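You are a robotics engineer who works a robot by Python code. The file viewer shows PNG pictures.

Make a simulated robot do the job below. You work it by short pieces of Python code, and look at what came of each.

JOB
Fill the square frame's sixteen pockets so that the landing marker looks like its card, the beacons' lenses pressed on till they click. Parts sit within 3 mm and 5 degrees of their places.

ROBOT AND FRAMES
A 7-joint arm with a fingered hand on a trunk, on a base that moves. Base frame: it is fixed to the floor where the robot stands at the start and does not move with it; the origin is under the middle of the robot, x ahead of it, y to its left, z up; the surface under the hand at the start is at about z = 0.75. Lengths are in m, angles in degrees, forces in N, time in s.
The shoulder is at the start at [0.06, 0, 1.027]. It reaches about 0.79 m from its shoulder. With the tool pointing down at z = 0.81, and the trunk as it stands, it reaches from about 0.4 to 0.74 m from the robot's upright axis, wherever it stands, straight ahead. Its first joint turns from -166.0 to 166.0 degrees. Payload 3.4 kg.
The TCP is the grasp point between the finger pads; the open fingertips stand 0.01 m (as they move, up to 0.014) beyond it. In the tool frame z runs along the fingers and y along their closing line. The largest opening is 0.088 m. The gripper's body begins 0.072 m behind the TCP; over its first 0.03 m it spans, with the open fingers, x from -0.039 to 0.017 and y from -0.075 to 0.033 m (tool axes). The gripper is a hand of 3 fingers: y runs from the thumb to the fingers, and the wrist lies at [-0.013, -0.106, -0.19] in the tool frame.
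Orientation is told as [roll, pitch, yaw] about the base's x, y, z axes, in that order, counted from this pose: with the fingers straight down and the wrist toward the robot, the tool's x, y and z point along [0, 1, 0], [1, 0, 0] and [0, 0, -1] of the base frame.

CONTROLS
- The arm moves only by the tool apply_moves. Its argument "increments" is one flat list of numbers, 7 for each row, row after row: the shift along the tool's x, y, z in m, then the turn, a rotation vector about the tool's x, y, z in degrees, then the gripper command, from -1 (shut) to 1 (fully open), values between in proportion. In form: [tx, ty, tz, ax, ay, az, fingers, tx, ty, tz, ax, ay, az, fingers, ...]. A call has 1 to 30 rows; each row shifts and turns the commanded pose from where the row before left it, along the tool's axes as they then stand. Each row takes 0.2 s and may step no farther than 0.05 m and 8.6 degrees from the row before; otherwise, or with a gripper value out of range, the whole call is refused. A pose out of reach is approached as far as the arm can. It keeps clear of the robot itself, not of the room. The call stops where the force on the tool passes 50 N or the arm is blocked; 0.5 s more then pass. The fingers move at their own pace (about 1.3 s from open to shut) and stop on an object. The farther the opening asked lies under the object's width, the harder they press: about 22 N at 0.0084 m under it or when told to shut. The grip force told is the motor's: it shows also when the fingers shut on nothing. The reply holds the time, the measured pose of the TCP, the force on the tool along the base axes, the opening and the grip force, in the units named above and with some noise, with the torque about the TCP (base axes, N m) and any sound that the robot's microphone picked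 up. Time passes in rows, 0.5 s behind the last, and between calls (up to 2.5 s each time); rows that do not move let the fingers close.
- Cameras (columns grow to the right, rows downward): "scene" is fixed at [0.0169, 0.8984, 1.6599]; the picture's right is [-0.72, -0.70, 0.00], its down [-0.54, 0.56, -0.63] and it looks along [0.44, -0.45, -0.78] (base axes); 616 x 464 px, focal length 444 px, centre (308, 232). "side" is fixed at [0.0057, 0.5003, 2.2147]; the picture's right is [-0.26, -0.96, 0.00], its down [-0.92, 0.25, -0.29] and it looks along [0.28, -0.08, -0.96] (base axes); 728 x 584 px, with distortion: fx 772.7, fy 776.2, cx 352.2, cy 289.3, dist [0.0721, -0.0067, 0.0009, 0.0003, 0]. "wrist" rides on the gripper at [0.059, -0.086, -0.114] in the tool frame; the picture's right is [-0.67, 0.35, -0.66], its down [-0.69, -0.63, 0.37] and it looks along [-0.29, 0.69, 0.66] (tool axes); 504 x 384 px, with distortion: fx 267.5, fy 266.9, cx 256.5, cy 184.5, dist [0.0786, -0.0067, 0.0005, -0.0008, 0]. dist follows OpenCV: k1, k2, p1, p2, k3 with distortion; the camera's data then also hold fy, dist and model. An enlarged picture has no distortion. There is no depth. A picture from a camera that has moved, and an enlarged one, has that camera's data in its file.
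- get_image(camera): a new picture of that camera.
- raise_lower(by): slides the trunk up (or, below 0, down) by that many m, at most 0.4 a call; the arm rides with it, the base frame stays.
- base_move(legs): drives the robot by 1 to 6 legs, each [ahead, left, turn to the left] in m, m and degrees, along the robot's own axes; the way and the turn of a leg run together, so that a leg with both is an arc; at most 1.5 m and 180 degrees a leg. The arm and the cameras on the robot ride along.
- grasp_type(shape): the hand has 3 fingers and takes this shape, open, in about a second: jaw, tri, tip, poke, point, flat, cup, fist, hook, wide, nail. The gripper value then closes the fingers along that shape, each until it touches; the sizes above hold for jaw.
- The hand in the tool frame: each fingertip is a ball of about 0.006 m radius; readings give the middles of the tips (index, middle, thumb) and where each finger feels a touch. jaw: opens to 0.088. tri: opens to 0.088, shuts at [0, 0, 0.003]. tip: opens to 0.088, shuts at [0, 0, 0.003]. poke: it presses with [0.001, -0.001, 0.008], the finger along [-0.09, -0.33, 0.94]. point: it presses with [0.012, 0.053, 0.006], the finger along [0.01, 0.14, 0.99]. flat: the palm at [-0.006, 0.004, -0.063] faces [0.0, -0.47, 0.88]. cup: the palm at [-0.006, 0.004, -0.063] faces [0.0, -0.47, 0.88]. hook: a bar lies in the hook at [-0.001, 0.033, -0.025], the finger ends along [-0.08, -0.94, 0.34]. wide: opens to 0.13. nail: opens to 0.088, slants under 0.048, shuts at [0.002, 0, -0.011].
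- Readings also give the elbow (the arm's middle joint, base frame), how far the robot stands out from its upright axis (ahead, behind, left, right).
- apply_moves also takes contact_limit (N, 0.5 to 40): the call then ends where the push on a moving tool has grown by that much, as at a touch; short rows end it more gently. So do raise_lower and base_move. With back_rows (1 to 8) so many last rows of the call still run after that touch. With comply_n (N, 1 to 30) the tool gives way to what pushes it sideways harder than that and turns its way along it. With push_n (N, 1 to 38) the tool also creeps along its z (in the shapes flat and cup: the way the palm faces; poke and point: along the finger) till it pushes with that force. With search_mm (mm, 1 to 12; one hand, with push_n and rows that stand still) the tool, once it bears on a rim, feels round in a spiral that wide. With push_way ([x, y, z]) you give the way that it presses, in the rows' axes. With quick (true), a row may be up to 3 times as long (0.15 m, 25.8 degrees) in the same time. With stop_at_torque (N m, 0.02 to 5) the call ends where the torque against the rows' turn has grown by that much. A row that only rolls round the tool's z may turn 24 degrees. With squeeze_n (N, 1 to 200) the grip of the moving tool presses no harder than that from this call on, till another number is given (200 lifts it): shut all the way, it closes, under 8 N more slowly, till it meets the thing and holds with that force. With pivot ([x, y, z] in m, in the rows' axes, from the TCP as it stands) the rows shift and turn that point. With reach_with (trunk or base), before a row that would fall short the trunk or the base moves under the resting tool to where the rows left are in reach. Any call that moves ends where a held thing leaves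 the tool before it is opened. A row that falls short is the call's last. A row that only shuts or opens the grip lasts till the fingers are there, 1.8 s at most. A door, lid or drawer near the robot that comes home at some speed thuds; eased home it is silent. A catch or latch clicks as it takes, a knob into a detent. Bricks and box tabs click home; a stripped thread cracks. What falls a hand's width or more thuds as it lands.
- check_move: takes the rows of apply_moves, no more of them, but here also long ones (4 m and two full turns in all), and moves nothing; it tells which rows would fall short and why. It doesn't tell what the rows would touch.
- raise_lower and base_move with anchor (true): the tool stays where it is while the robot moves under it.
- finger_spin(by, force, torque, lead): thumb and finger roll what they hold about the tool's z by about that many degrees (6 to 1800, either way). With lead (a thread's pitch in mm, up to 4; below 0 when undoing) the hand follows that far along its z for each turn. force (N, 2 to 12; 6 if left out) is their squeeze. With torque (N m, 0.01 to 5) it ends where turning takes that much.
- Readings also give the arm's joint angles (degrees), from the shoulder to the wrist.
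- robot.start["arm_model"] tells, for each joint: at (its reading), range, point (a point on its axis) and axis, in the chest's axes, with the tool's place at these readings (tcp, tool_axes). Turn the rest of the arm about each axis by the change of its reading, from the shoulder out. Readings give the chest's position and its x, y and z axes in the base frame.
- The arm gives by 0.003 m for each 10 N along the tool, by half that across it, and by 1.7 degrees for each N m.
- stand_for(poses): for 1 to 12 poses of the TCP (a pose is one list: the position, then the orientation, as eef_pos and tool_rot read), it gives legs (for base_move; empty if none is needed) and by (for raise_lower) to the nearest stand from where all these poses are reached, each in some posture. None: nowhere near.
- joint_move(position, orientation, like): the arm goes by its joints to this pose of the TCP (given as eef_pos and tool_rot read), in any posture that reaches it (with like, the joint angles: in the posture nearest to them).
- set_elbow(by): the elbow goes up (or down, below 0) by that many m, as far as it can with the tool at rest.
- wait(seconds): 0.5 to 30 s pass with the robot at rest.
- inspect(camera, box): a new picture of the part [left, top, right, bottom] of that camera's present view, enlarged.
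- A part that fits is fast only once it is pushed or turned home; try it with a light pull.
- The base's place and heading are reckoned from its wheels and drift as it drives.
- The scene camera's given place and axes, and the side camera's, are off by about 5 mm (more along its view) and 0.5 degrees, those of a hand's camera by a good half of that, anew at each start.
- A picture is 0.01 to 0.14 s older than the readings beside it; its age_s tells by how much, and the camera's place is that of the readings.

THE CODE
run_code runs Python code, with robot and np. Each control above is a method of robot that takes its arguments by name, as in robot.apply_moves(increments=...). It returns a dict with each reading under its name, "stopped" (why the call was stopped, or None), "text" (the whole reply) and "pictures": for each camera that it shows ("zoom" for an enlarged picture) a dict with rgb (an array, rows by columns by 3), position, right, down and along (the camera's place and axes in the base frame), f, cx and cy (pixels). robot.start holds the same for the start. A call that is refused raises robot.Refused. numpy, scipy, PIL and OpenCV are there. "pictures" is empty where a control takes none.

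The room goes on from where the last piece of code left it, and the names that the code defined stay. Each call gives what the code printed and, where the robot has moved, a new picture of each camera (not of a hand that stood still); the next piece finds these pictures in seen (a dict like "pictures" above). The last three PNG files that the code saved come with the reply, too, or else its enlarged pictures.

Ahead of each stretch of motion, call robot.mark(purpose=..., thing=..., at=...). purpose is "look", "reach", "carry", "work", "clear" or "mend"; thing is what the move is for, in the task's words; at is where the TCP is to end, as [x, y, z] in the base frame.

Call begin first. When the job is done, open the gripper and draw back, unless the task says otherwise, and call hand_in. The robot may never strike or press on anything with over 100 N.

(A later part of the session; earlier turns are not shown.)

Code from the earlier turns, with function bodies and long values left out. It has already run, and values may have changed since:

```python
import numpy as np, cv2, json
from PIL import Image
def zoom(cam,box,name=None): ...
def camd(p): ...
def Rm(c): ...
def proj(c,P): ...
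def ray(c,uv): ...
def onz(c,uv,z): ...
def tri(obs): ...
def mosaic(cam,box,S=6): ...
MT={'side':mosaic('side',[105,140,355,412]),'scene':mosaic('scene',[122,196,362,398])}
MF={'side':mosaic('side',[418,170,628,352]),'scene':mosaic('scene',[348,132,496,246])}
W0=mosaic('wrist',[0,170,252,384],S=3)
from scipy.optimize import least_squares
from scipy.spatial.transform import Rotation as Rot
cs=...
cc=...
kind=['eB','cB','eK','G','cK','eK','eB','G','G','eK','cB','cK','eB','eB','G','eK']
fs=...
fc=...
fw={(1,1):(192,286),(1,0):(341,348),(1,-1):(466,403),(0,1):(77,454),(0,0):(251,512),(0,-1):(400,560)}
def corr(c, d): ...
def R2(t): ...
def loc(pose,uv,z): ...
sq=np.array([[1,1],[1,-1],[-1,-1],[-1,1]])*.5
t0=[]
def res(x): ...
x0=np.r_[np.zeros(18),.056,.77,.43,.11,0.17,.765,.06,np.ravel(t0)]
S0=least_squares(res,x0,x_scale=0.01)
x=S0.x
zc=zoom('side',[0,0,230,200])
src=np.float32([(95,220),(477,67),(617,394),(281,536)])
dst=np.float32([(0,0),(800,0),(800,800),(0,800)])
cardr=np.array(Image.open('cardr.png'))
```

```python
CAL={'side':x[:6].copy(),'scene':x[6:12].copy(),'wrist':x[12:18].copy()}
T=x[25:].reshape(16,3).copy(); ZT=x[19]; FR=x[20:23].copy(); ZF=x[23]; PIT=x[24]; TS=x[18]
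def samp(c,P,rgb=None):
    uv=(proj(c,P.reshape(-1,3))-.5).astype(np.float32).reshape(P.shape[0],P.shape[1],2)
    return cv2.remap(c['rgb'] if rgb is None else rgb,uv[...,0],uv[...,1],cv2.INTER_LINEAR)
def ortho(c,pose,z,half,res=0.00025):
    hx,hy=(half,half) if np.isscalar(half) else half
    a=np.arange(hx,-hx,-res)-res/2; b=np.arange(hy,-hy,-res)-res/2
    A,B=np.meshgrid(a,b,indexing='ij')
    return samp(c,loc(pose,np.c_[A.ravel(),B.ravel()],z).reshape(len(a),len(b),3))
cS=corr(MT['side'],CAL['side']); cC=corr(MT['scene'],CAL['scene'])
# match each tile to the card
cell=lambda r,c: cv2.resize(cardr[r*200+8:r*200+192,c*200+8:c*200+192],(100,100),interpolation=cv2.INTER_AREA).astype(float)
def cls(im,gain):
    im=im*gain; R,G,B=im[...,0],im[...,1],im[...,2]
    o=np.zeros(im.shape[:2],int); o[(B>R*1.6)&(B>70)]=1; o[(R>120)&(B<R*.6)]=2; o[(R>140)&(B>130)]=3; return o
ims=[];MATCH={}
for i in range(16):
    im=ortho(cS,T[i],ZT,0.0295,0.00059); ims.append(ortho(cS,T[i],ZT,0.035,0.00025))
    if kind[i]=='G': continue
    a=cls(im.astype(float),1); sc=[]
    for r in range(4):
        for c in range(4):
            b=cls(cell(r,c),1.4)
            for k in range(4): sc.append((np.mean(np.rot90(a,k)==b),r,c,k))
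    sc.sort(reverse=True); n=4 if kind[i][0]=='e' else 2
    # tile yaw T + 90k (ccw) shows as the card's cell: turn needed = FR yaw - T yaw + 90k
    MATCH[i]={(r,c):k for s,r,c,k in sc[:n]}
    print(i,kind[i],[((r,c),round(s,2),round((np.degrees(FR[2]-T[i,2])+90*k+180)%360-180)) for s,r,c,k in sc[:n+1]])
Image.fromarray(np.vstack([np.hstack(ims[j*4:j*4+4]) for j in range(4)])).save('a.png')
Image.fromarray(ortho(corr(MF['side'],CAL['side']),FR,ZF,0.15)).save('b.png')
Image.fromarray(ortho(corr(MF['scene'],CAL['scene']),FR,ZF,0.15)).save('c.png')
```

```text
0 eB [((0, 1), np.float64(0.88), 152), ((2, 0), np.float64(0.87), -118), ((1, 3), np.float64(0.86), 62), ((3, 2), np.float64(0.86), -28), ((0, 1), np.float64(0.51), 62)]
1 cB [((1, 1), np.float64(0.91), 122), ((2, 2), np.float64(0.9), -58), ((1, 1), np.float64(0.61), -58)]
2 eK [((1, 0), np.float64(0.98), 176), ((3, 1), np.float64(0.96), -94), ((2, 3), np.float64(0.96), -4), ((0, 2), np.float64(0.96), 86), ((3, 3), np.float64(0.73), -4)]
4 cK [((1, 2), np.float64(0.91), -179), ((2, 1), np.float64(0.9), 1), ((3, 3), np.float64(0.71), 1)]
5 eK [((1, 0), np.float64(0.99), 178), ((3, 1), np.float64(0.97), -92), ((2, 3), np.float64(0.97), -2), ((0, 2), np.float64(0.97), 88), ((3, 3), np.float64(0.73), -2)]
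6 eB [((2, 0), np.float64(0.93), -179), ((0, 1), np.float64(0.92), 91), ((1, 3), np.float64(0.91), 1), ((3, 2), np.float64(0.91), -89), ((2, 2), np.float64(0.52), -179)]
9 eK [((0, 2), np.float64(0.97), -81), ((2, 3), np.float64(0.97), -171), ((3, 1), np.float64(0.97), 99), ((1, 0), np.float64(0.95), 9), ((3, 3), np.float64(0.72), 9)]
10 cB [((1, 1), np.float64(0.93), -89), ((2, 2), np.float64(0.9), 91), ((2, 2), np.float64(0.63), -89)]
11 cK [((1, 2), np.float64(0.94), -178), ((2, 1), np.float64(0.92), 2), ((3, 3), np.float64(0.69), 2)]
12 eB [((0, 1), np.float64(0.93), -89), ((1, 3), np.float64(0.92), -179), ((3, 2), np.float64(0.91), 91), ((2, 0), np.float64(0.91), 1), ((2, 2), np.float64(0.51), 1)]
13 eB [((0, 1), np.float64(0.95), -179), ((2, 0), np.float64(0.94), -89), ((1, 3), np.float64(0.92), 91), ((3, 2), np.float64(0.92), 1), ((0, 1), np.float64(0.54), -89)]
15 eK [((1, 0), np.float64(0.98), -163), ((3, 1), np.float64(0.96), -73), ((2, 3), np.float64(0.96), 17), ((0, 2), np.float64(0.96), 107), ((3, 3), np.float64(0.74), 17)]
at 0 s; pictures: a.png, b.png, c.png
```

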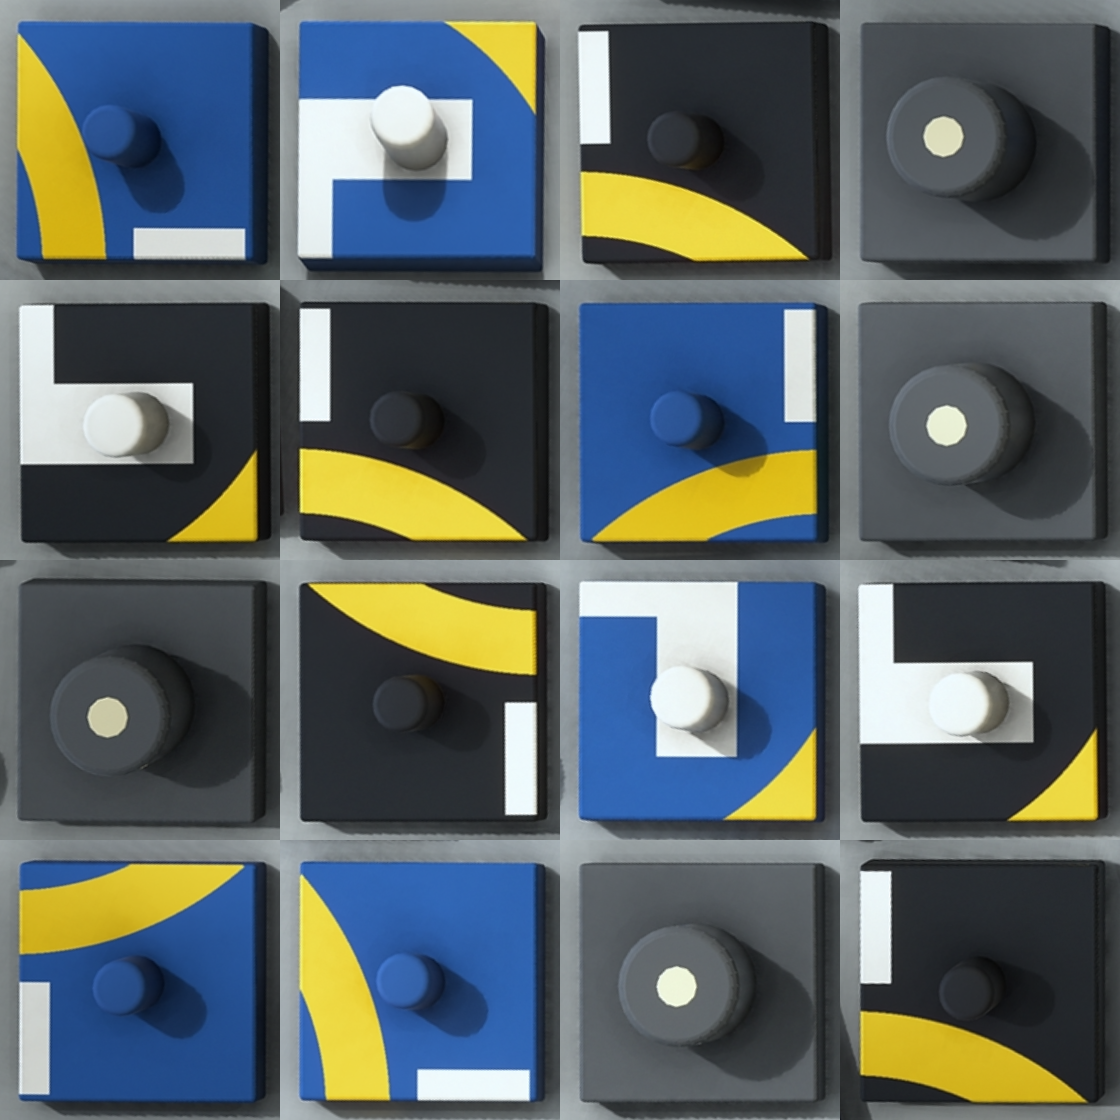

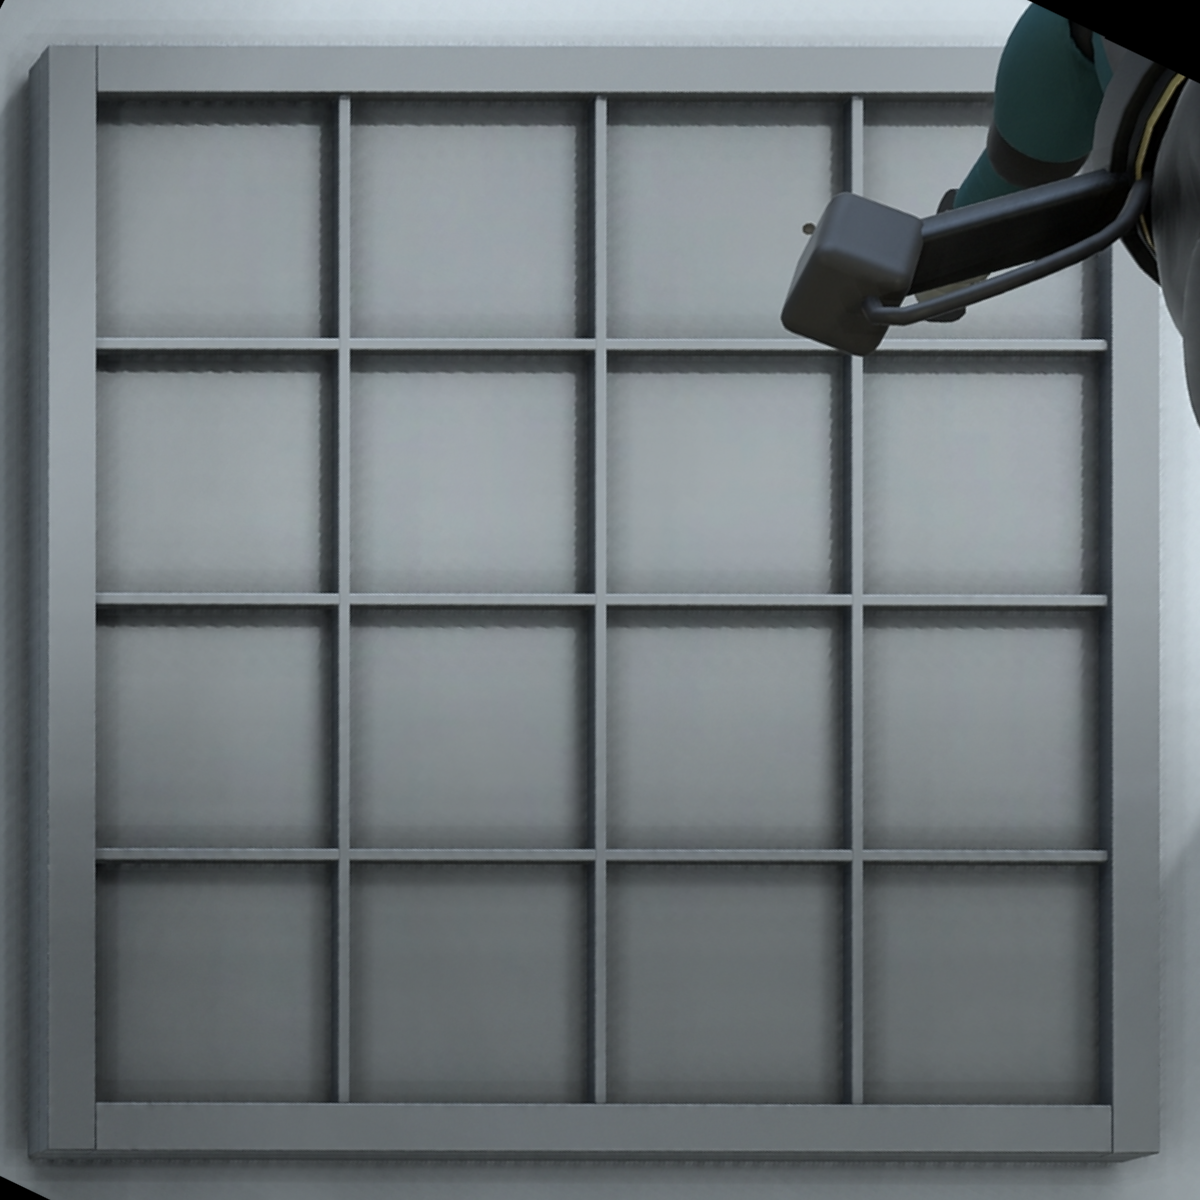

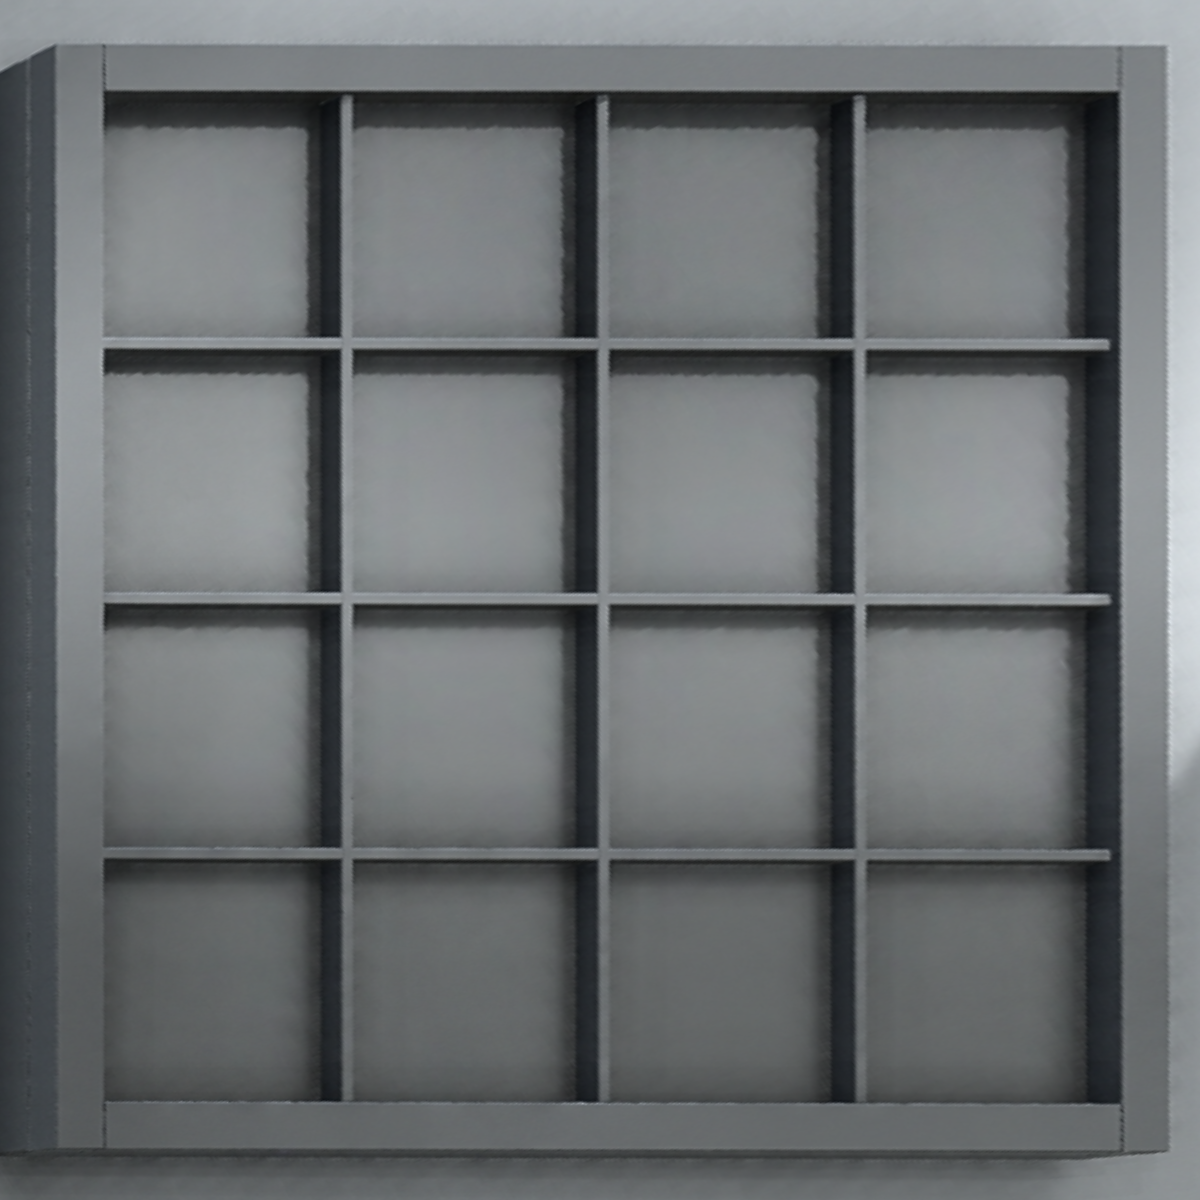

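```python
a=zoom('scene',[380,130,616,464],'a.png')
b=zoom('side',[400,300,728,584],'b.png')
c=zoom('side',[0,200,480,584],'c.png')
sd=corr(robot.start['pictures']['side'],CAL['side']); sc_=corr(robot.start['pictures']['scene'],CAL['scene'])
print(onz(sd,[(168,523),(400,406),(640,296)],0.75))
for i in range(4):
    r=robot.get_image(camera='wrist'); p=r['pictures']['wrist']; print(p['position'],p['along'],p['right'],list(r.keys()))
print(r['text'])
```

```text
[[ 0.0937  0.8126  0.75  ]
 [ 0.1845  0.354   0.75  ]
 [ 0.2709 -0.1587  0.75  ]]
[0.3731 0.1366 1.1619] [ 0.6948 -0.2866 -0.6597] [ 0.3469 -0.67    0.6564] ['stopped', 'text', 'taken', 'pictures']
[0.3731 0.1366 1.1619] [ 0.6948 -0.2866 -0.6597] [ 0.3469 -0.67    0.6564] ['stopped', 'text', 'taken', 'pictures']
[0.3731 0.1366 1.1619] [ 0.6948 -0.2866 -0.6597] [ 0.3469 -0.67    0.6564] ['stopped', 'text', 'taken', 'pictures']
[0.3731 0.1366 1.1619] [ 0.6948 -0.2866 -0.6597] [ 0.3469 -0.67    0.6564] ['stopped', 'text', 'taken', 'pictures']
taken
at 0 s; pictures: a.png, b.png, c.png
```

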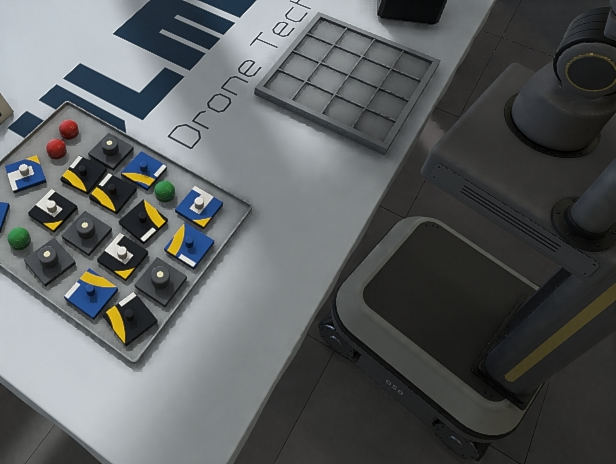

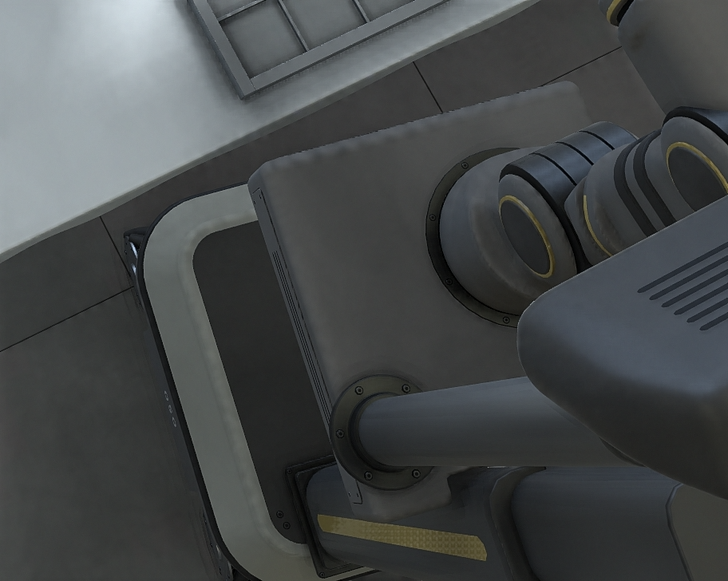

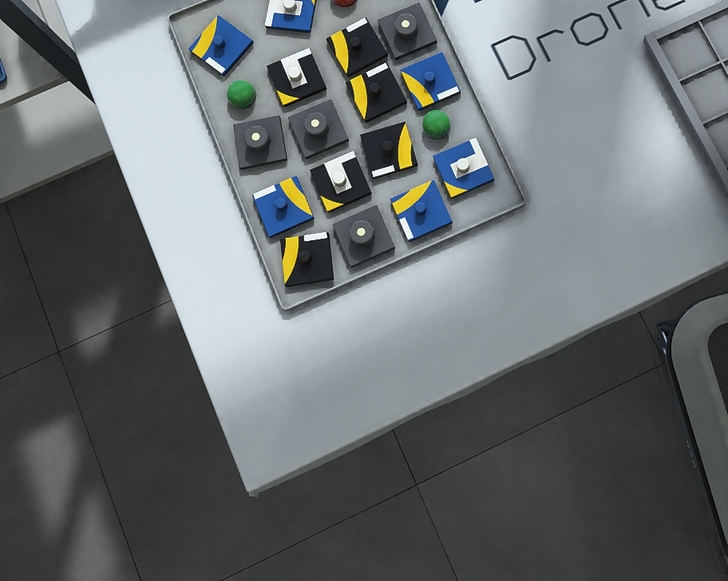

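```python
ca=corr(a,CAL['scene']); cb=corr(b,CAL['side'])
print('plate FL top',tri([(ca,(432,152)),(cb,(262,168))]),'FL low',tri([(ca,(421,172)),(cb,(248,181))]),'FR top',tri([(ca,(506,62)),(cb,(572,86))]))
print('wheel',tri([(ca,(320,325)),(cb,(128,235))]))
a2=zoom('scene',[455,160,616,290],'a.png'); b2=zoom('side',[480,320,680,480],'b.png')
AM=robot.start['arm_model']; Q0=np.radians(AM['at']); AX=np.array(AM['axis']); AX/=np.linalg.norm(AX,axis=1)[:,None]; PT=np.array(AM['point']); RNG=np.radians(AM['range'])
RT0=np.array(AM['tool_axes']).T; TCP0=np.array(AM['tcp'])
def rod(a,t):
    K=np.array([[0,-a[2],a[1]],[a[2],0,-a[0]],[-a[1],a[0],0]]); return np.eye(3)+np.sin(t)*K+(1-np.cos(t))*K@K
def fk(q,full=False):
    R=np.eye(3); t=np.zeros(3); ax=[];pt=[]
    for i in range(7):
        ax.append(R@AX[i]); pt.append(R@PT[i]+t)
        Ri=rod(AX[i],q[i]-Q0[i]); t=t+R@(PT[i]-Ri@PT[i]); R=R@Ri
    p=R@TCP0+t; Rt=R@RT0
    return (p,Rt,np.array(ax),np.array(pt)) if full else (p,Rt)
RD=np.array([[0,1,0],[1,0,0],[0,0,-1.]]).T
def Rtool(rpy): return Rot.from_euler('xyz',rpy,degrees=True).as_matrix()@RD
def rpy_of(R): return Rot.from_matrix(R@RD.T).as_euler('xyz',degrees=True)
for yaw in (-90,-60,-30,0,30,60,90):
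    row=[]
    for rr in (0.30,0.34,0.38,0.42,0.6,0.66,0.70,0.73):
        s=robot.stand_for(poses=[[rr,0,0.78,0,0,yaw]])
        row.append((s.get('legs'),s.get('by')))
    print(yaw,row)
print(s['text'])
```

```text
plate FL top (array([0.1678, 0.1834, 0.8598]), [np.float64(9.800861628295128e-05), np.float64(9.800861628295341e-05)]) FL low (array([0.1674, 0.1861, 0.8064]), [np.float64(0.0013768978165245784), np.float64(0.0013768978165245745)]) FR top (array([ 0.1741, -0.0987,  0.8576]), [np.float64(0.007433970258828101), np.float64(0.007433970258828071)])
wheel (array([0.2223, 0.1915, 0.0635]), [np.float64(0.0026489766748815165), np.float64(0.002648976674881557)])
-90 [([], 0.0), ([], 0.0), ([], 0.0), ([], 0.0), ([[0.075, 0.0, 0.0], [0.0, 0.0, 15.0]], 0.0), ([[0.225, 0.0, 0.0]], -0.3), ([[0.225, 0.3, 0.0], [0.0, 0.0, 15.0]], 0.0), ([[0.3, -0.075, 0.0], [0.0, 0.0, 30.0]], -0.3)]
-60 [([[-0.075, 0.0, 0.0]], 0.0), ([], 0.0), ([], 0.0), ([], 0.0), ([[0.075, 0.0, 0.0]], -0.2), ([[0.075, 0.0, 0.0], [0.0, 0.0, 15.0]], 0.0), ([[0.225, 0.0, 0.0]], -0.3), ([[0.225, 0.0, 0.0]], -0.3)]
-30 [([[-0.075, -0.075, 0.0]], 0.0), ([[-0.075, 0.0, 0.0]], 0.0), ([], 0.0), ([], 0.0), ([], 0.0), ([[0.075, 0.0, 0.0]], -0.2), ([[0.075, 0.0, 0.0], [0.0, 0.0, 15.0]], 0.0), ([[0.225, 0.0, 0.0]], -0.3)]
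0 [([[-0.075, 0.075, 0.0]], 0.0), ([[-0.075, 0.0, 0.0]], 0.0), ([[0.0, 0.075, 0.0]], 0.0), ([], 0.0), ([], 0.0), ([[0.075, -0.15, 0.0]], 0.0), ([[0.075, 0.0, 0.0], [0.0, 0.0, 15.0]], 0.0), ([[0.225, 0.0, 0.0]], -0.3)]
30 [([[-0.075, 0.0, 0.0]], 0.0), ([[0.0, 0.075, 0.0]], 0.0), ([], 0.0), ([], 0.0), ([], 0.0), ([[0.075, -0.15, 0.0]], 0.0), ([[0.225, 0.0, 0.0]], -0.3), ([[0.225, 0.0, 0.0]], -0.3)]
60 [([[-0.075, 0.0, 0.0]], 0.0), ([], 0.0), ([], 0.0), ([], 0.0), ([[0.075, -0.15, 0.0]], 0.0), ([[0.225, 0.0, 0.0]], -0.3), ([[0.225, 0.0, 0.0]], -0.3), ([[0.225, -0.075, 0.0]], -0.3)]
90 [([], 0.0), ([], 0.0), ([], 0.0), ([], 0.0), ([[0.225, 0.0, 0.0]], -0.3), ([[0.225, -0.075, 0.0]], -0.3), ([[0.3, -0.15, 0.0], [0.0, 0.0, 15.0]], -0.3), ([[0.3, -0.15, 0.0], [0.0, 0.0, 15.0]], -0.3)]
legs: [[0.3, -0.15, 0.0], [0.0, 0.0, 15.0]]
by: -0.3
at 0 s; pictures: scene, wrist, side, a.png, b.png
```

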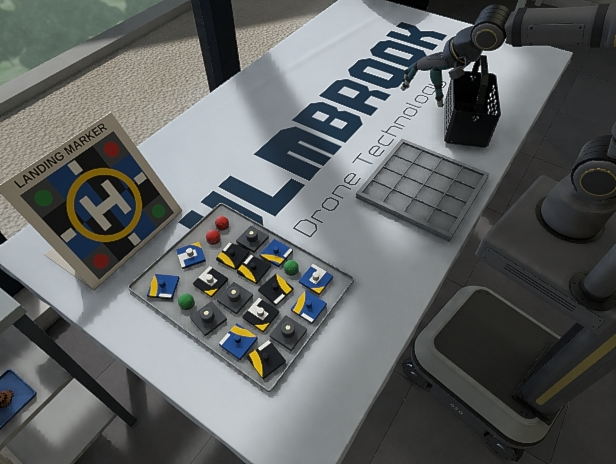

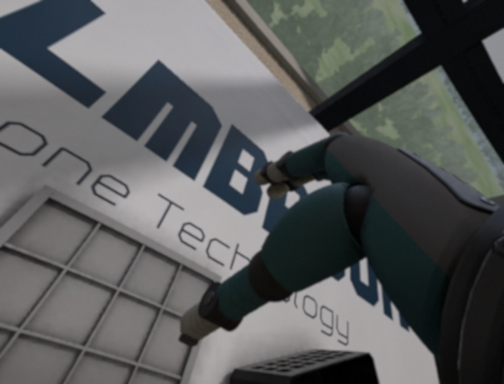

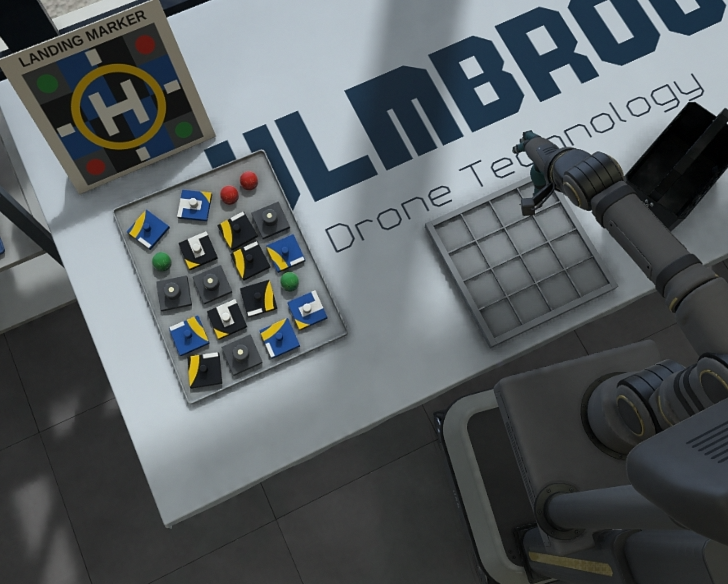

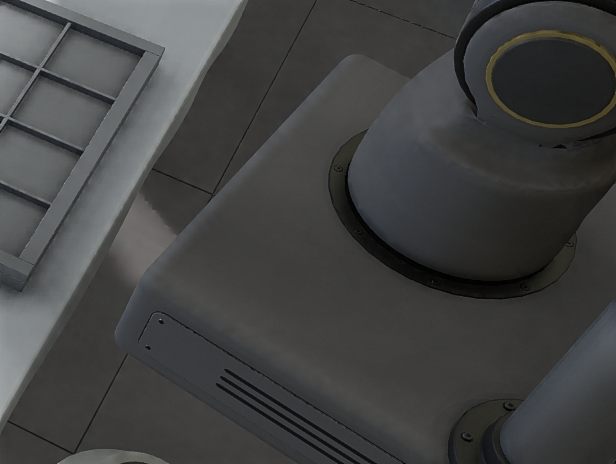

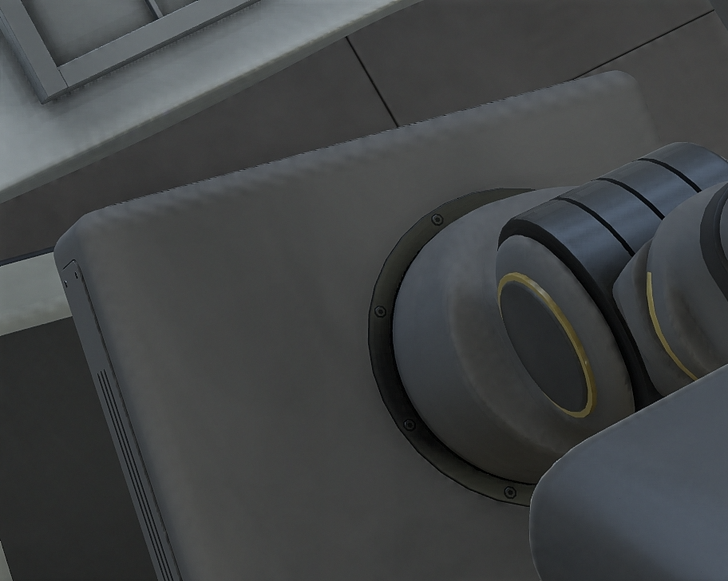

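```python
st=robot.start
def rows_between(p0,R0,wps,g=1):
    out=[]
    for p,R in wps:
        out+= [*(R0.T@(np.array(p)-p0)),*np.degrees(Rot.from_matrix(R0.T@R).as_rotvec()),g]; p0=np.array(p); R0=R
    return [float(v) for v in out]
p0=np.array(st['eef_pos']); R0=Rtool(st['tool_rot'])
s=robot.check_move(increments=rows_between(p0,R0,[([0.5,0,0.83],Rtool([0,0,0])),([0.72,0,0.78],Rtool([0,0,0]))])); print(s)
s=robot.check_move(increments=rows_between(p0,R0,[([0.5,0,0.83],Rtool([0,0,0])),([0.36,0,0.78],Rtool([0,0,0]))])); print(s)
s=robot.check_move(increments=rows_between(p0,R0,[([0.5,0,0.83],Rtool([0,0,0])),([0.6,0,0.78],Rtool([0,0,0]))])); print(s)
```

```text
{'stopped': None, 'text': 'every row is in reach\nfingertips at the last pose, as now bent (base frame): [[0.77, 0.005, 0.778], [0.771, -0.009, 0.777], [0.671, 0.0, 0.779]]', 'every row is in reach': '', 'fingertips at the last pose, as now bent (base frame)': [[0.77, 0.005, 0.778], [0.771, -0.009, 0.777], [0.671, 0.0, 0.779]], 'pictures': {}}
{'stopped': None, 'text': 'would fall short: row 2 (row 2: joint 4 at its end (1 is at the shoulder); short by 0.036 m and 0.0 degrees; the last pose is in reach with the trunk moved by -0.2 m; with reach_with the robot looks for a place from which the rows are in reach)\nfingertips at the last pose, as now bent (base frame): [[0.41, 0.005, 0.778], [0.411, -0.009, 0.777], [0.311, 0.0, 0.779]]', 'would fall short': 'row 2 (row 2: joint 4 at its end (1 is at the shoulder); short by 0.036 m and 0.0 degrees; the last pose is in reach with the trunk moved by -0.2 m; with reach_with the robot looks for a place from which the rows are in reach)', 'fingertips at the last pose, as now bent (base frame)': [[0.41, 0.005, 0.778], [0.411, -0.009, 0.777], [0.311, 0.0, 0.779]], 'pictures':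 {}}
{'stopped': None, 'text': 'every row is in reach\nfingertips at the last pose, as now bent (base frame): [[0.65, 0.005, 0.778], [0.651, -0.009, 0.777], [0.551, 0.0, 0.779]]', 'every row is in reach': '', 'fingertips at the last pose, as now bent (base frame)': [[0.65, 0.005, 0.778], [0.651, -0.009, 0.777], [0.551, 0.0, 0.779]], 'pictures': {}}
at 0 s; pictures: scene, wrist, side
```

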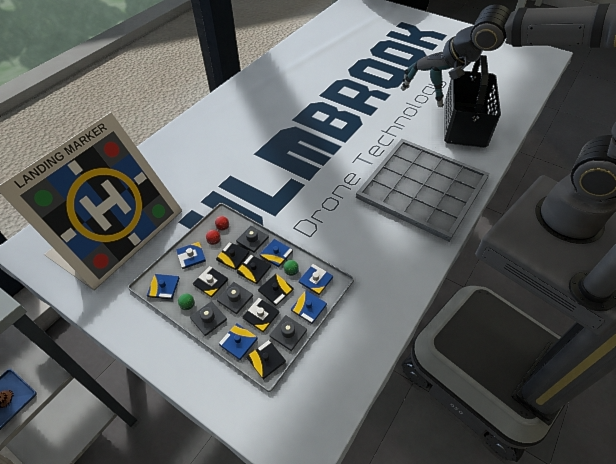

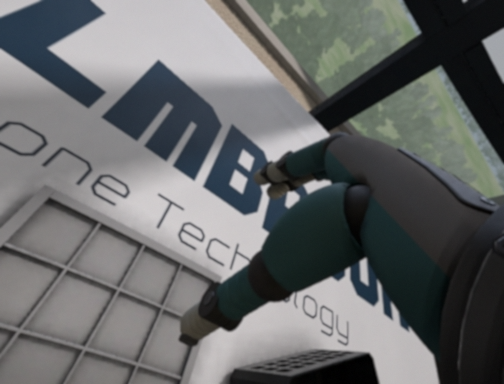

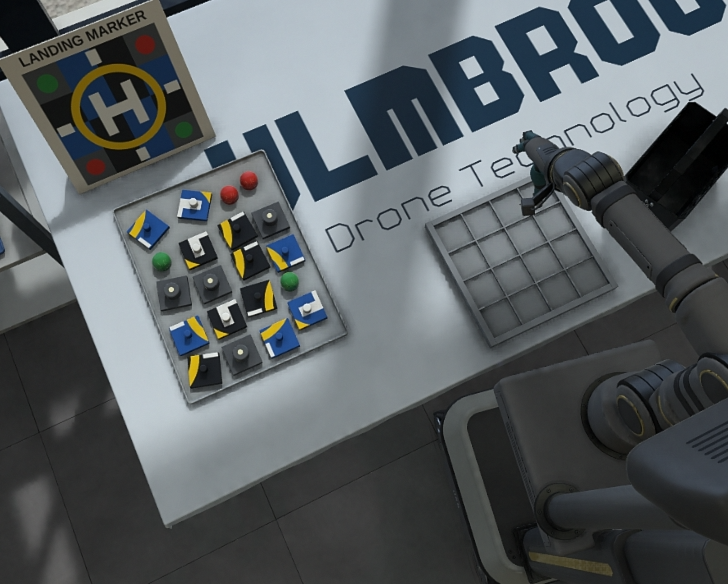

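```python
LN=[];LC=['R','R','G','G']
for s_,c_ in [((859,240),(602,162)),((741,325),(549,246)),((338,723),(387,633)),((1101,841),(1016,428))]:
    P,e=tri([(cS,s_),(cC,c_)]); LN.append(P); print(P,e)
LN=np.array(LN)
for s_,c_ in [((980,450),(778,220)),((626,837),(671,576)),((395,890),(508,701)),((806,1263),(997,789)),((524,368),(407,330)),((544,640),(526,487)),((1205,997),(1164,473)),((719,1052),(831,687))]:
    print('top',tri([(cS,np.array(s_)+.5),(cC,np.array(c_)+.5)]))
print('basket base',onz(corr(MF['scene'],CAL['scene']),[(580,62),(600,72),(830,94),(848,80)],0.75))
print('card base',onz(sd,[(81,192),(213,137)],0.75))
def pocket(r,c,F=None):
    F=FR if F is None else F
    return loc(F,[[(1.5-r)*0.064,(1.5-c)*0.064]],0)[0,:2]
ASG={0:(3,2),6:(1,3),12:(0,1),13:(2,0),9:(0,2),15:(1,0),2:(3,1),5:(2,3),1:(2,2),10:(1,1),4:(2,1),11:(1,2),3:(3,0),8:(0,0),7:(3,3),14:(0,3)}
wrap=lambda a:(a+180)%360-180
def turn(i):
    if kind[i]=='G': return None
    return (np.degrees(FR[2]-T[i,2])+90*MATCH[i][ASG[i]]+240)%360-240
def wd(S,p,yaw):
    w=np.array(p[:2])+R2(np.radians(yaw))@[-0.106,-0.013]; return np.hypot(*(w-S[:2]))
def margin(S,p,yaw):
    h=wd(S,p,yaw); return min(np.hypot(h,S[2]-1.0)-0.235, 0.575-np.hypot(h,S[2]-0.96))
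def az(S,p): return np.degrees(np.arctan2(p[1]-S[1],p[0]-S[0]))
def best(S,pa,pb,ts):
    o=[]
    for t in ts:
        for y in range(-60,140,5):
            ra,rb=y-az(S,pa),y+t-az(S,pb)
            if max(abs(ra),abs(rb))>75: continue
            o.append((min(margin(S,pa,y),margin(S,pb,y+t)),y,t,ra,rb))
    return max(o) if o else (-1,)
for sz in (1.027,1.07):
  print(sz)
  for sx in (0.03,0.06,0.09,0.12,0.15):
    line=[]
    for sy in (0.30,0.33,0.36,0.39,0.42):
        S=np.array([sx,sy,sz])
        m=[best(S,T[i],pocket(*ASG[i]),[turn(i)] if kind[i]!='G' else [np.degrees(FR[2]-T[i,2])-90*k for k in (1,2)])[0] for i in range(16)]
        m+=[best(S,LN[j],pocket(*rc),[-90,-60,-30])[0] for j,rc in enumerate([(0,3),(3,0),(0,0),(3,3)])]
        line.append('%.3f(%2d)'%(min(m),np.argmin(m)))
    print(sx,line)
```

```text
[0.7004 0.526  0.763 ] [np.float64(0.00014249991262095516), np.float64(0.0001424999126209256)]
[0.6795 0.5712 0.7638] [np.float64(9.345277907148466e-05), np.float64(9.34527790713827e-05)]
[0.5755 0.7295 0.7623] [np.float64(0.0001837716229513095), np.float64(0.00018377162295129545)]
[0.4714 0.4972 0.7643] [np.float64(0.00011437753803668384), np.float64(0.00011437753803670543)]
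top (array([0.6056, 0.5039, 0.7857]), [np.float64(1.8037577332028386e-05), np.float64(1.803757733199105e-05)])
top (array([0.5049, 0.6442, 0.785 ]), [np.float64(0.00020126682326203135), np.float64(0.00020126682326202164)])
top (array([0.5066, 0.7193, 0.7843]), [np.float64(0.0001737865400560909), np.float64(0.00017378654005608163)])
top (array([0.3537, 0.619 , 0.786 ]), [np.float64(0.00019252501413442023), np.float64(0.0001925250141344587)])
top (array([0.6763, 0.6435, 0.7768]), [np.float64(0.0003214835038350612), np.float64(0.00032148350383503485)])
top (array([0.5797, 0.6565, 0.7787]), [np.float64(0.0002972673936556606), np.float64(0.0002972673936555726)])
top (array([0.4077, 0.4776, 0.7779]), [np.float64(4.3633548597659034e-05), np.float64(4.363354859754584e-05)])
top (array([0.4294, 0.6313, 0.7791]), [np.float64(5.073263461223305e-05), np.float64(5.073263461198512e-05)])
basket base [[ 0.4757 -0.1669  0.75  ]
 [ 0.4639 -0.1674  0.75  ]
 [ 0.3706 -0.235   0.75  ]
 [ 0.3697 -0.2511  0.75  ]]
card base [[0.7657 0.8582 0.75  ]
 [0.8199 0.5762 0.75  ]]
1.027
0.03 ['-0.081( 0)', '-0.064( 0)', '-0.048( 0)', '-0.033( 0)', '-0.019( 0)']
0.06 ['-0.057( 0)', '-0.040( 0)', '-0.023( 0)', '-0.007( 0)', '0.008( 0)']
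0.09 ['-0.033( 0)', '-0.015( 0)', '0.002( 0)', '0.018( 0)', '0.034( 0)']
0.12 ['-0.010( 0)', '0.008( 0)', '0.026( 0)', '0.043( 0)', '0.042(14)']
0.15 ['-0.002(17)', '0.018(17)', '0.045(10)', '0.037(10)', '0.015(13)']
1.07
0.03 ['-0.087( 0)', '-0.070( 0)', '-0.054( 0)', '-0.039( 0)', '-0.025( 0)']
0.06 ['-0.063( 0)', '-0.046( 0)', '-0.029( 0)', '-0.014( 0)', '0.001( 0)']
0.09 ['-0.040( 0)', '-0.022( 0)', '-0.005( 0)', '0.012( 0)', '0.027( 0)']
0.12 ['-0.017( 0)', '0.002( 0)', '0.019( 0)', '0.036( 0)', '0.049(14)']
0.15 ['0.006( 0)', '0.025( 0)', '0.043( 0)', '0.044(10)', '0.023(13)']
at 0 s; pictures: none, as the robot has not moved
```

```python
def bright(p,g=0.5): return (255*(p['rgb']/255.)**g).astype(np.uint8)
a=zoom('scene',[0,250,280,464]); Image.fromarray(bright(a)).save('a.png')
b=zoom('scene',[440,0,616,200]); Image.fromarray(bright(b)).save('b.png')
c=zoom('side',[110,420,330,584]); Image.fromarray(bright(c)).save('c.png')
print(onz(sc_,[(133,424)],0.0), onz(sc_,[(0,252),(572,52),(345,464)],0.75))
print(onz(sd,[(2,84),(168,523)],0.75))
```

```text
[[0.7803 1.0119 0.    ]] [[ 1.0344  0.9724  0.75  ]
 [ 0.4264 -0.9581  0.75  ]
 [ 0.0954  0.7232  0.75  ]]
[[1.0455 0.9728 0.75  ]
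 [0.0937 0.8126 0.75  ]]
at 0 s; pictures: a.png, b.png, c.png
```

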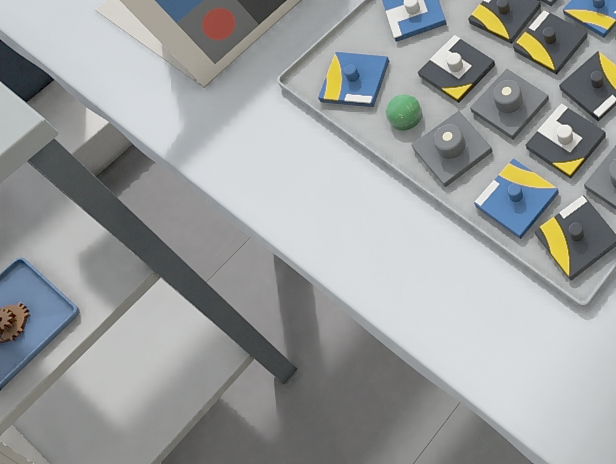

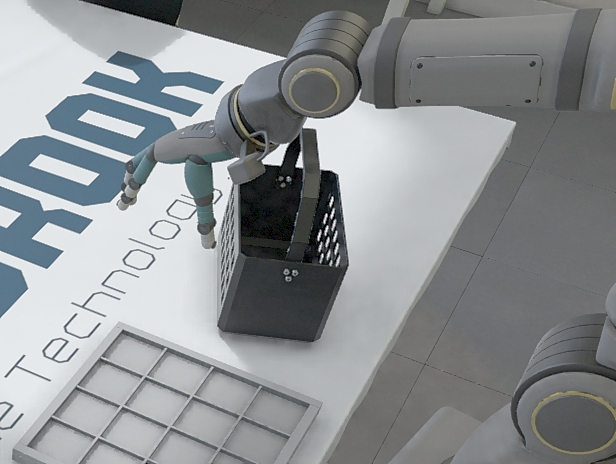

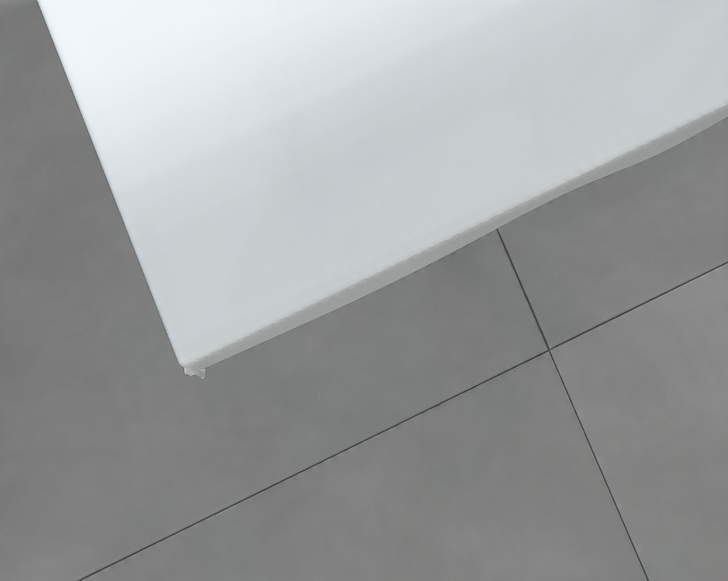

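```python
LOG=[]
def rep(r,keys=('t','eef_pos','tool_rot','wrist_force','torque','width','gripper_force','fingertips','joint angles','chest position')):
    print('stopped:',r['stopped'],'|',' | '.join(f'{k} {r[k]}' for k in keys if k in r))
    std={'stopped','text','t','eef_pos','tool_rot','wrist_force','torque','width','gripper_force','shape','fingertips','joint angles','elbow','trunk travel left (down, up)','robot x, y, heading','stands out','chest position','chest axes','pictures'}
    ex={k:v for k,v in r.items() if k not in std}
    if ex: print('   extra:',ex)
robot.mark(purpose='reach',thing='tiles in the tray',at=[0.50,0.53,1.048])
r=robot.base_move(legs=[[0.1025,0.368,10.0]]); print(r['text']); last=r
```

```text
t: 2.4
eef_pos: [0.512, 0.5224, 1.0467]
tool_rot: [0.0, -0.2, 9.8]
wrist_force: [-0.2, 1.3, 0.4]
torque: [0.01, -0.03, 0.01]
width: 0.0873
gripper_force: 0.1
shape: jaw
fingertips: [[0.0054, 0.0489, 0.002], [-0.0093, 0.0499, 0.0036], [0.0002, -0.0501, 0.0014]]
joint angles: [-9.2, -9.2, 2.8, 115.2, -11.1, 38.2, 18.7]
elbow: [0.1242, 0.377, 1.2879]
trunk travel left (down, up): [-0.5, 0.09]
robot x, y, heading: [0.0742, 0.3677, 9.7]
stands out: [0.522, 0.25, 0.265, 0.258]
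chest position: [0.0716, 0.3684, 1.0276]
chest axes: [[0.9852, 0.1713, 0.0007], [-0.1713, 0.9852, 0.0001], [-0.0007, -0.0002, 1.0]]
at 2 s; pictures: scene, wrist, side
```

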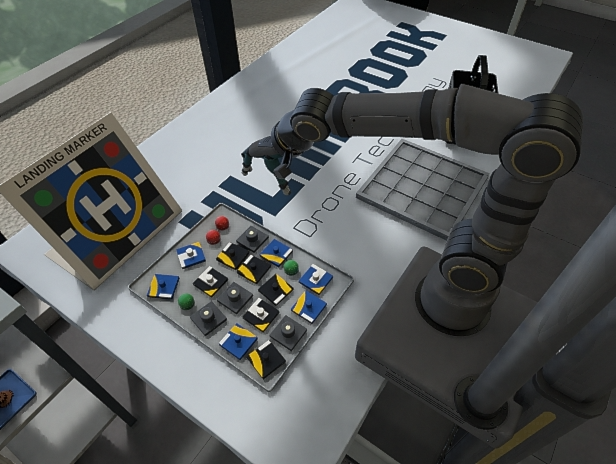

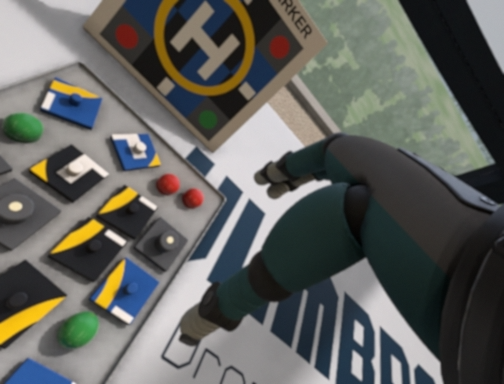

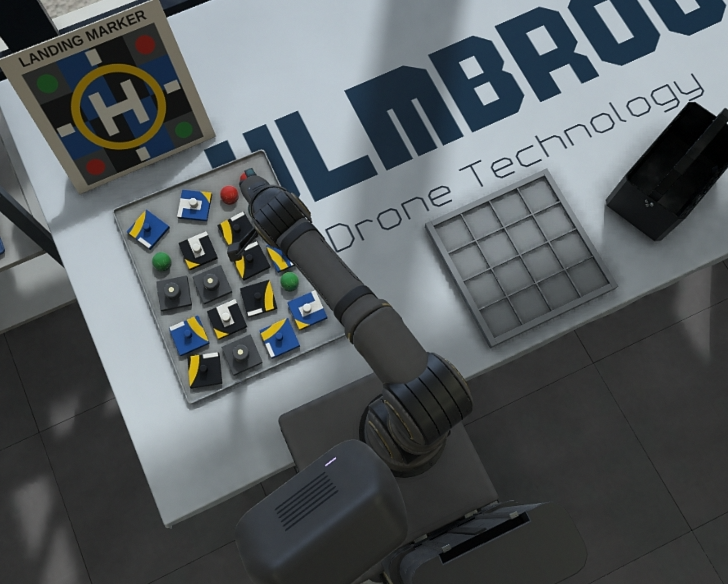

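```python
MF2={'side':mosaic('side',[418,162,628,352])}
W1=mosaic('wrist',[0,56,236,384],S=3)
YEL=np.array([230,190,20.]);WH=np.array([235,235,235.]);BLU=np.array([35,85,160.]);BLK=np.array([30,30,36.])
PAR=dict(R1=.0733,R2=.0893,h1=.0219,h2=.0424,hl=.0464,hb=.0112,tw=.0102,t1=.096,t2=.1245,s=.0296,kr=.0075,kh=.015,pr=.0135,ph=.021,lr=.0049,lh=.022,rib=.001,rimh=.002,rimo=.139,rimi=.127)
PK=list(PAR)
def seg(a,b,n):
    t=(np.arange(n)+.5)/n; a=np.array(a,float); b=np.array(b,float); return a+np.outer(t,b-a)
def marker_edges(p):
    P=[];N=[];C=[]   # N points into the painted shape
    an=(np.arange(320)+.5)/320*2*np.pi; u=np.c_[np.cos(an),np.sin(an)]
    for R,sg in((p['R1'],1),(p['R2'],-1)): P.append(u*R);N.append(u*sg);C.append(np.zeros(320))
    for sx in(1,-1):
        for sy in(1,-1):
            L=[((0,p['h2']),(p['hl'],p['h2']),(0,-1),28),((p['hl'],p['h1']),(p['hl'],p['h2']),(-1,0),12),((p['hb'],p['h1']),(p['hl'],p['h1']),(0,1),22),((p['hb'],0),(p['hb'],p['h1']),(-1,0),14)]
            for a,b,n,k in [((p['t1'],p['tw']),(p['t2'],p['tw']),(0,-1),18),((p['t1'],0),(p['t1'],p['tw']),(1,0),7)]:
                L+=[(a,b,n,k),(a[::-1],b[::-1],n[::-1],k)]
            for a,b,n,k in L:
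                q=seg(a,b,k+2)[1:-1]; P.append(q*[sx,sy]);N.append(np.tile(np.array(n)*[sx,sy],(k,1)));C.append(np.ones(k))
    return np.vstack(P),np.vstack(N).astype(float),np.concatenate(C)
_P0,_,_=marker_edges(PAR); _cache={}
def tile_model(kd,rc,p=PAR):
    """points (local, card orientation, z=0 top face), inward normals, contrast, class (0 pattern,1 outline,2 led)"""
    key=(kd,rc,tuple(p.values()))
    if key in _cache: return _cache[key]
    P=[];N=[];C=[];K=[]
    if kd!='G':
        c0=np.array([(1.5-rc[0]),(1.5-rc[1])])*.064
        k2=('m',tuple(p.values()))
        if k2 not in _cache: _cache[k2]=marker_edges(p)
        a,n,c=_cache[k2]; m=np.abs(_P0-c0).max(1)<.0278
        bg=BLU if kd[1]=='B' else BLK
        P.append(np.c_[a[m]-c0,np.zeros(m.sum())]);N.append(n[m]);C.append(np.where(c[m][:,None]==0,YEL-bg,WH-bg));K.append(np.zeros(m.sum()))
    else:
        an=np.arange(24)/24*2*np.pi; u=np.c_[np.cos(an),np.sin(an)]
        P.append(np.c_[u*p['lr'],np.full(24,p['lh'])]);N.append(-u);C.append(np.tile([160,160,130.],(24,1)));K.append(np.full(24,2))
    for k in range(4):
        R=R2(k*np.pi/2); q=seg((p['s'],-.027),(p['s'],.027),26)@R.T
        P.append(np.c_[q,np.zeros(26)]);N.append(np.tile(R@[-1,0],(26,1)));C.append(np.zeros((26,3)));K.append(np.ones(26))
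    o=(np.vstack(P),np.c_[np.vstack(N),np.zeros(sum(map(len,N)))],np.vstack(C),np.concatenate(K)); _cache[key]=o; return o
def frame_model(p=PAR):
    """z=0 rib top; class 3 rib edge, 4 rim inner, 5 rim outer"""
    P=[];N=[];K=[]
    for k in range(4):
        R=R2(k*np.pi/2)
        for j in(-1,0,1):
            for m in range(4):
                y0=(m-1.5)*.064; q=seg((j*.064+p['rib'],y0-.025),(j*.064+p['rib'],y0+.025),10)
                P.append(np.c_[q@R.T,np.zeros(10)]);N.append(np.tile(R@[-1,0],(10,1)));K.append(np.full(10,3))
        for d,sg,kk in((p['rimi'],1,4),(p['rimo'],-1,5)):
            q=seg((d,-.122),(d,.122),60); P.append(np.c_[q@R.T,np.full(60,p['rimh'])]);N.append(np.tile(R@[sg,0],(60,1)));K.append(np.full(60,kk))
    P=np.vstack(P); return P,np.c_[np.vstack(N),np.zeros(len(P))],np.zeros((len(P),3)),np.concatenate(K)
def R6(q):  # pose: x,y,z,yaw,(tx,ty)
    R=np.eye(3); R[:2,:2]=R2(q[3])
    return Rot.from_rotvec([q[4],q[5],0]).as_matrix()@R if len(q)>4 else R
def place(q,P): return P@R6(q).T+np.array(q[:3])
def hid_cyl(cpos,P,c,r,z0,z1):
    d=cpos-P; h=np.zeros(len(P),bool)
    for z in np.linspace(z0,z1,8):
        t=(z-P[:,2])/d[:,2]; h|=(t>0)&(np.hypot(*(P[:,:2]+d[:,:2]*t[:,None]-c[:2]).T)<r)
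    return h
def smooth(c,s=0.8):
    if 'sm' not in c: c['sm']=cv2.GaussianBlur(c['rgb'].astype(np.float32),(0,0),s)
    return c['sm']
def search(c,sm,Pw,Nw,C,rng,thr=3.0):
    """returns target pixel, pixel normal, px per m, ok"""
    uv=proj(c,Pw); Tw=np.cross(Nw,[0,0,1.]); t=proj(c,Pw+Tw*1e-4)-uv; t/=np.linalg.norm(t,axis=1)[:,None]
    dn=(proj(c,Pw+Nw*1e-4)-uv)/1e-4; n=np.c_[-t[:,1],t[:,0]]; n*=np.sign((n*dn).sum(1))[:,None]; sc=(n*dn).sum(1)
    k=np.maximum(rng*sc,1.5); K=int(np.ceil(min(np.percentile(k,90),60)*2))+3; s=np.arange(-K,K+1)*.5
    prof=0
    for o in(-1.5,0,1.5):
        g=(uv[:,None]+s[None,:,None]*n[:,None]+o*t[:,None]-.5).astype(np.float32); prof=prof+cv2.remap(sm,g[...,0],g[...,1],cv2.INTER_LINEAR,borderMode=cv2.BORDER_REPLICATE)/3
    d=(prof[:,2:]-prof[:,:-2]); s=s[1:-1]; cn=np.linalg.norm(C,axis=1); Cu=C/np.maximum(cn,1e-9)[:,None]
    mag=np.linalg.norm(d,axis=2); dot=(d*Cu[:,None]).sum(2)
    sco=np.where(cn[:,None]>0,np.where(dot>0.85*mag,dot,0),mag)
    m=sco*(np.abs(s)[None]<=k[:,None])*np.exp(-.5*(s[None]/k[:,None])**2); j=np.clip(m.argmax(1),1,len(s)-2); ii=np.arange(len(j))
    a,b,e=sco[ii,j-1],sco[ii,j],sco[ii,j+1]; off=np.clip(.5*(a-e)/np.minimum(a-2*b+e,-1e-6),-1,1)
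    H,W=sm.shape[:2]; ins=(uv[:,0]>12)&(uv[:,0]<W-12)&(uv[:,1]>12)&(uv[:,1]<H-12)&(((Pw-c['position'])@c['along'])>0.02)
    ok=ins&(b>np.where(cn>0,thr*2.5,thr))&(b>=a*.97)&(b>=e*.97)&(a>0)&(e>0)
    return uv+n*(s[j]+off*.5)[:,None],n,sc,ok
def vis_tile(c,q,kd,M):
    P,N,C,K=M; Pw=place(q,P); Nw=N@R6(q).T; v=c['position']-Pw; v/=np.linalg.norm(v,axis=1)[:,None]
    ok=~((K==1)&((Nw*v).sum(1)<0.03))    # outline only where it is a silhouette
    r,h=(PAR['pr'],PAR['ph']) if kd=='G' else (PAR['kr'],PAR['kh'])
    return ok&((K==2)|~hid_cyl(c['position'],Pw,np.array(q[:2]),r+.0015,q[2]+1e-4,q[2]+h+.001))
def vis_frame(c,q,M):
    P,N,C,K=M; Pw=place(q,P); Nw=N@R6(q).T; v=c['position']-Pw; v/=np.linalg.norm(v,axis=1)[:,None]
    return (Nw*v).sum(1)>0.03
# tile yaw in card orientation
TQ=np.zeros((16,4))
for i in range(16):
    k=MATCH[i][ASG[i]] if kind[i]!='G' else -1
    TQ[i]=[T[i,0],T[i,1],ZT,np.radians(wrap(np.degrees(T[i,2])-90*k))]
FQ=np.array([FR[0],FR[1],ZF,FR[2]])
def draw(c,items,name=None,s=1):
    im=np.ascontiguousarray(cv2.resize(c['rgb'],None,fx=s,fy=s,interpolation=cv2.INTER_CUBIC))
    for P,col in items:
        for u in proj(c,P)*s-.5:
            if np.all(np.abs(u)<5000): cv2.circle(im,(int(u[0]*8),int(u[1]*8)),8,col,-1,cv2.LINE_AA,3)
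    if name: Image.fromarray(im).save(name)
    return im
cw=corr(W1,CAL['wrist'])
draw(cw,[(place(TQ[i],tile_model(kind[i],ASG[i])[0]),(255,0,255)) for i in range(16)],'a.png')
draw(cS,[(place(TQ[i],tile_model(kind[i],ASG[i])[0]),(255,0,255)) for i in range(16)],'b.png');
```

```text
at 2 s; pictures: a.png, b.png
```

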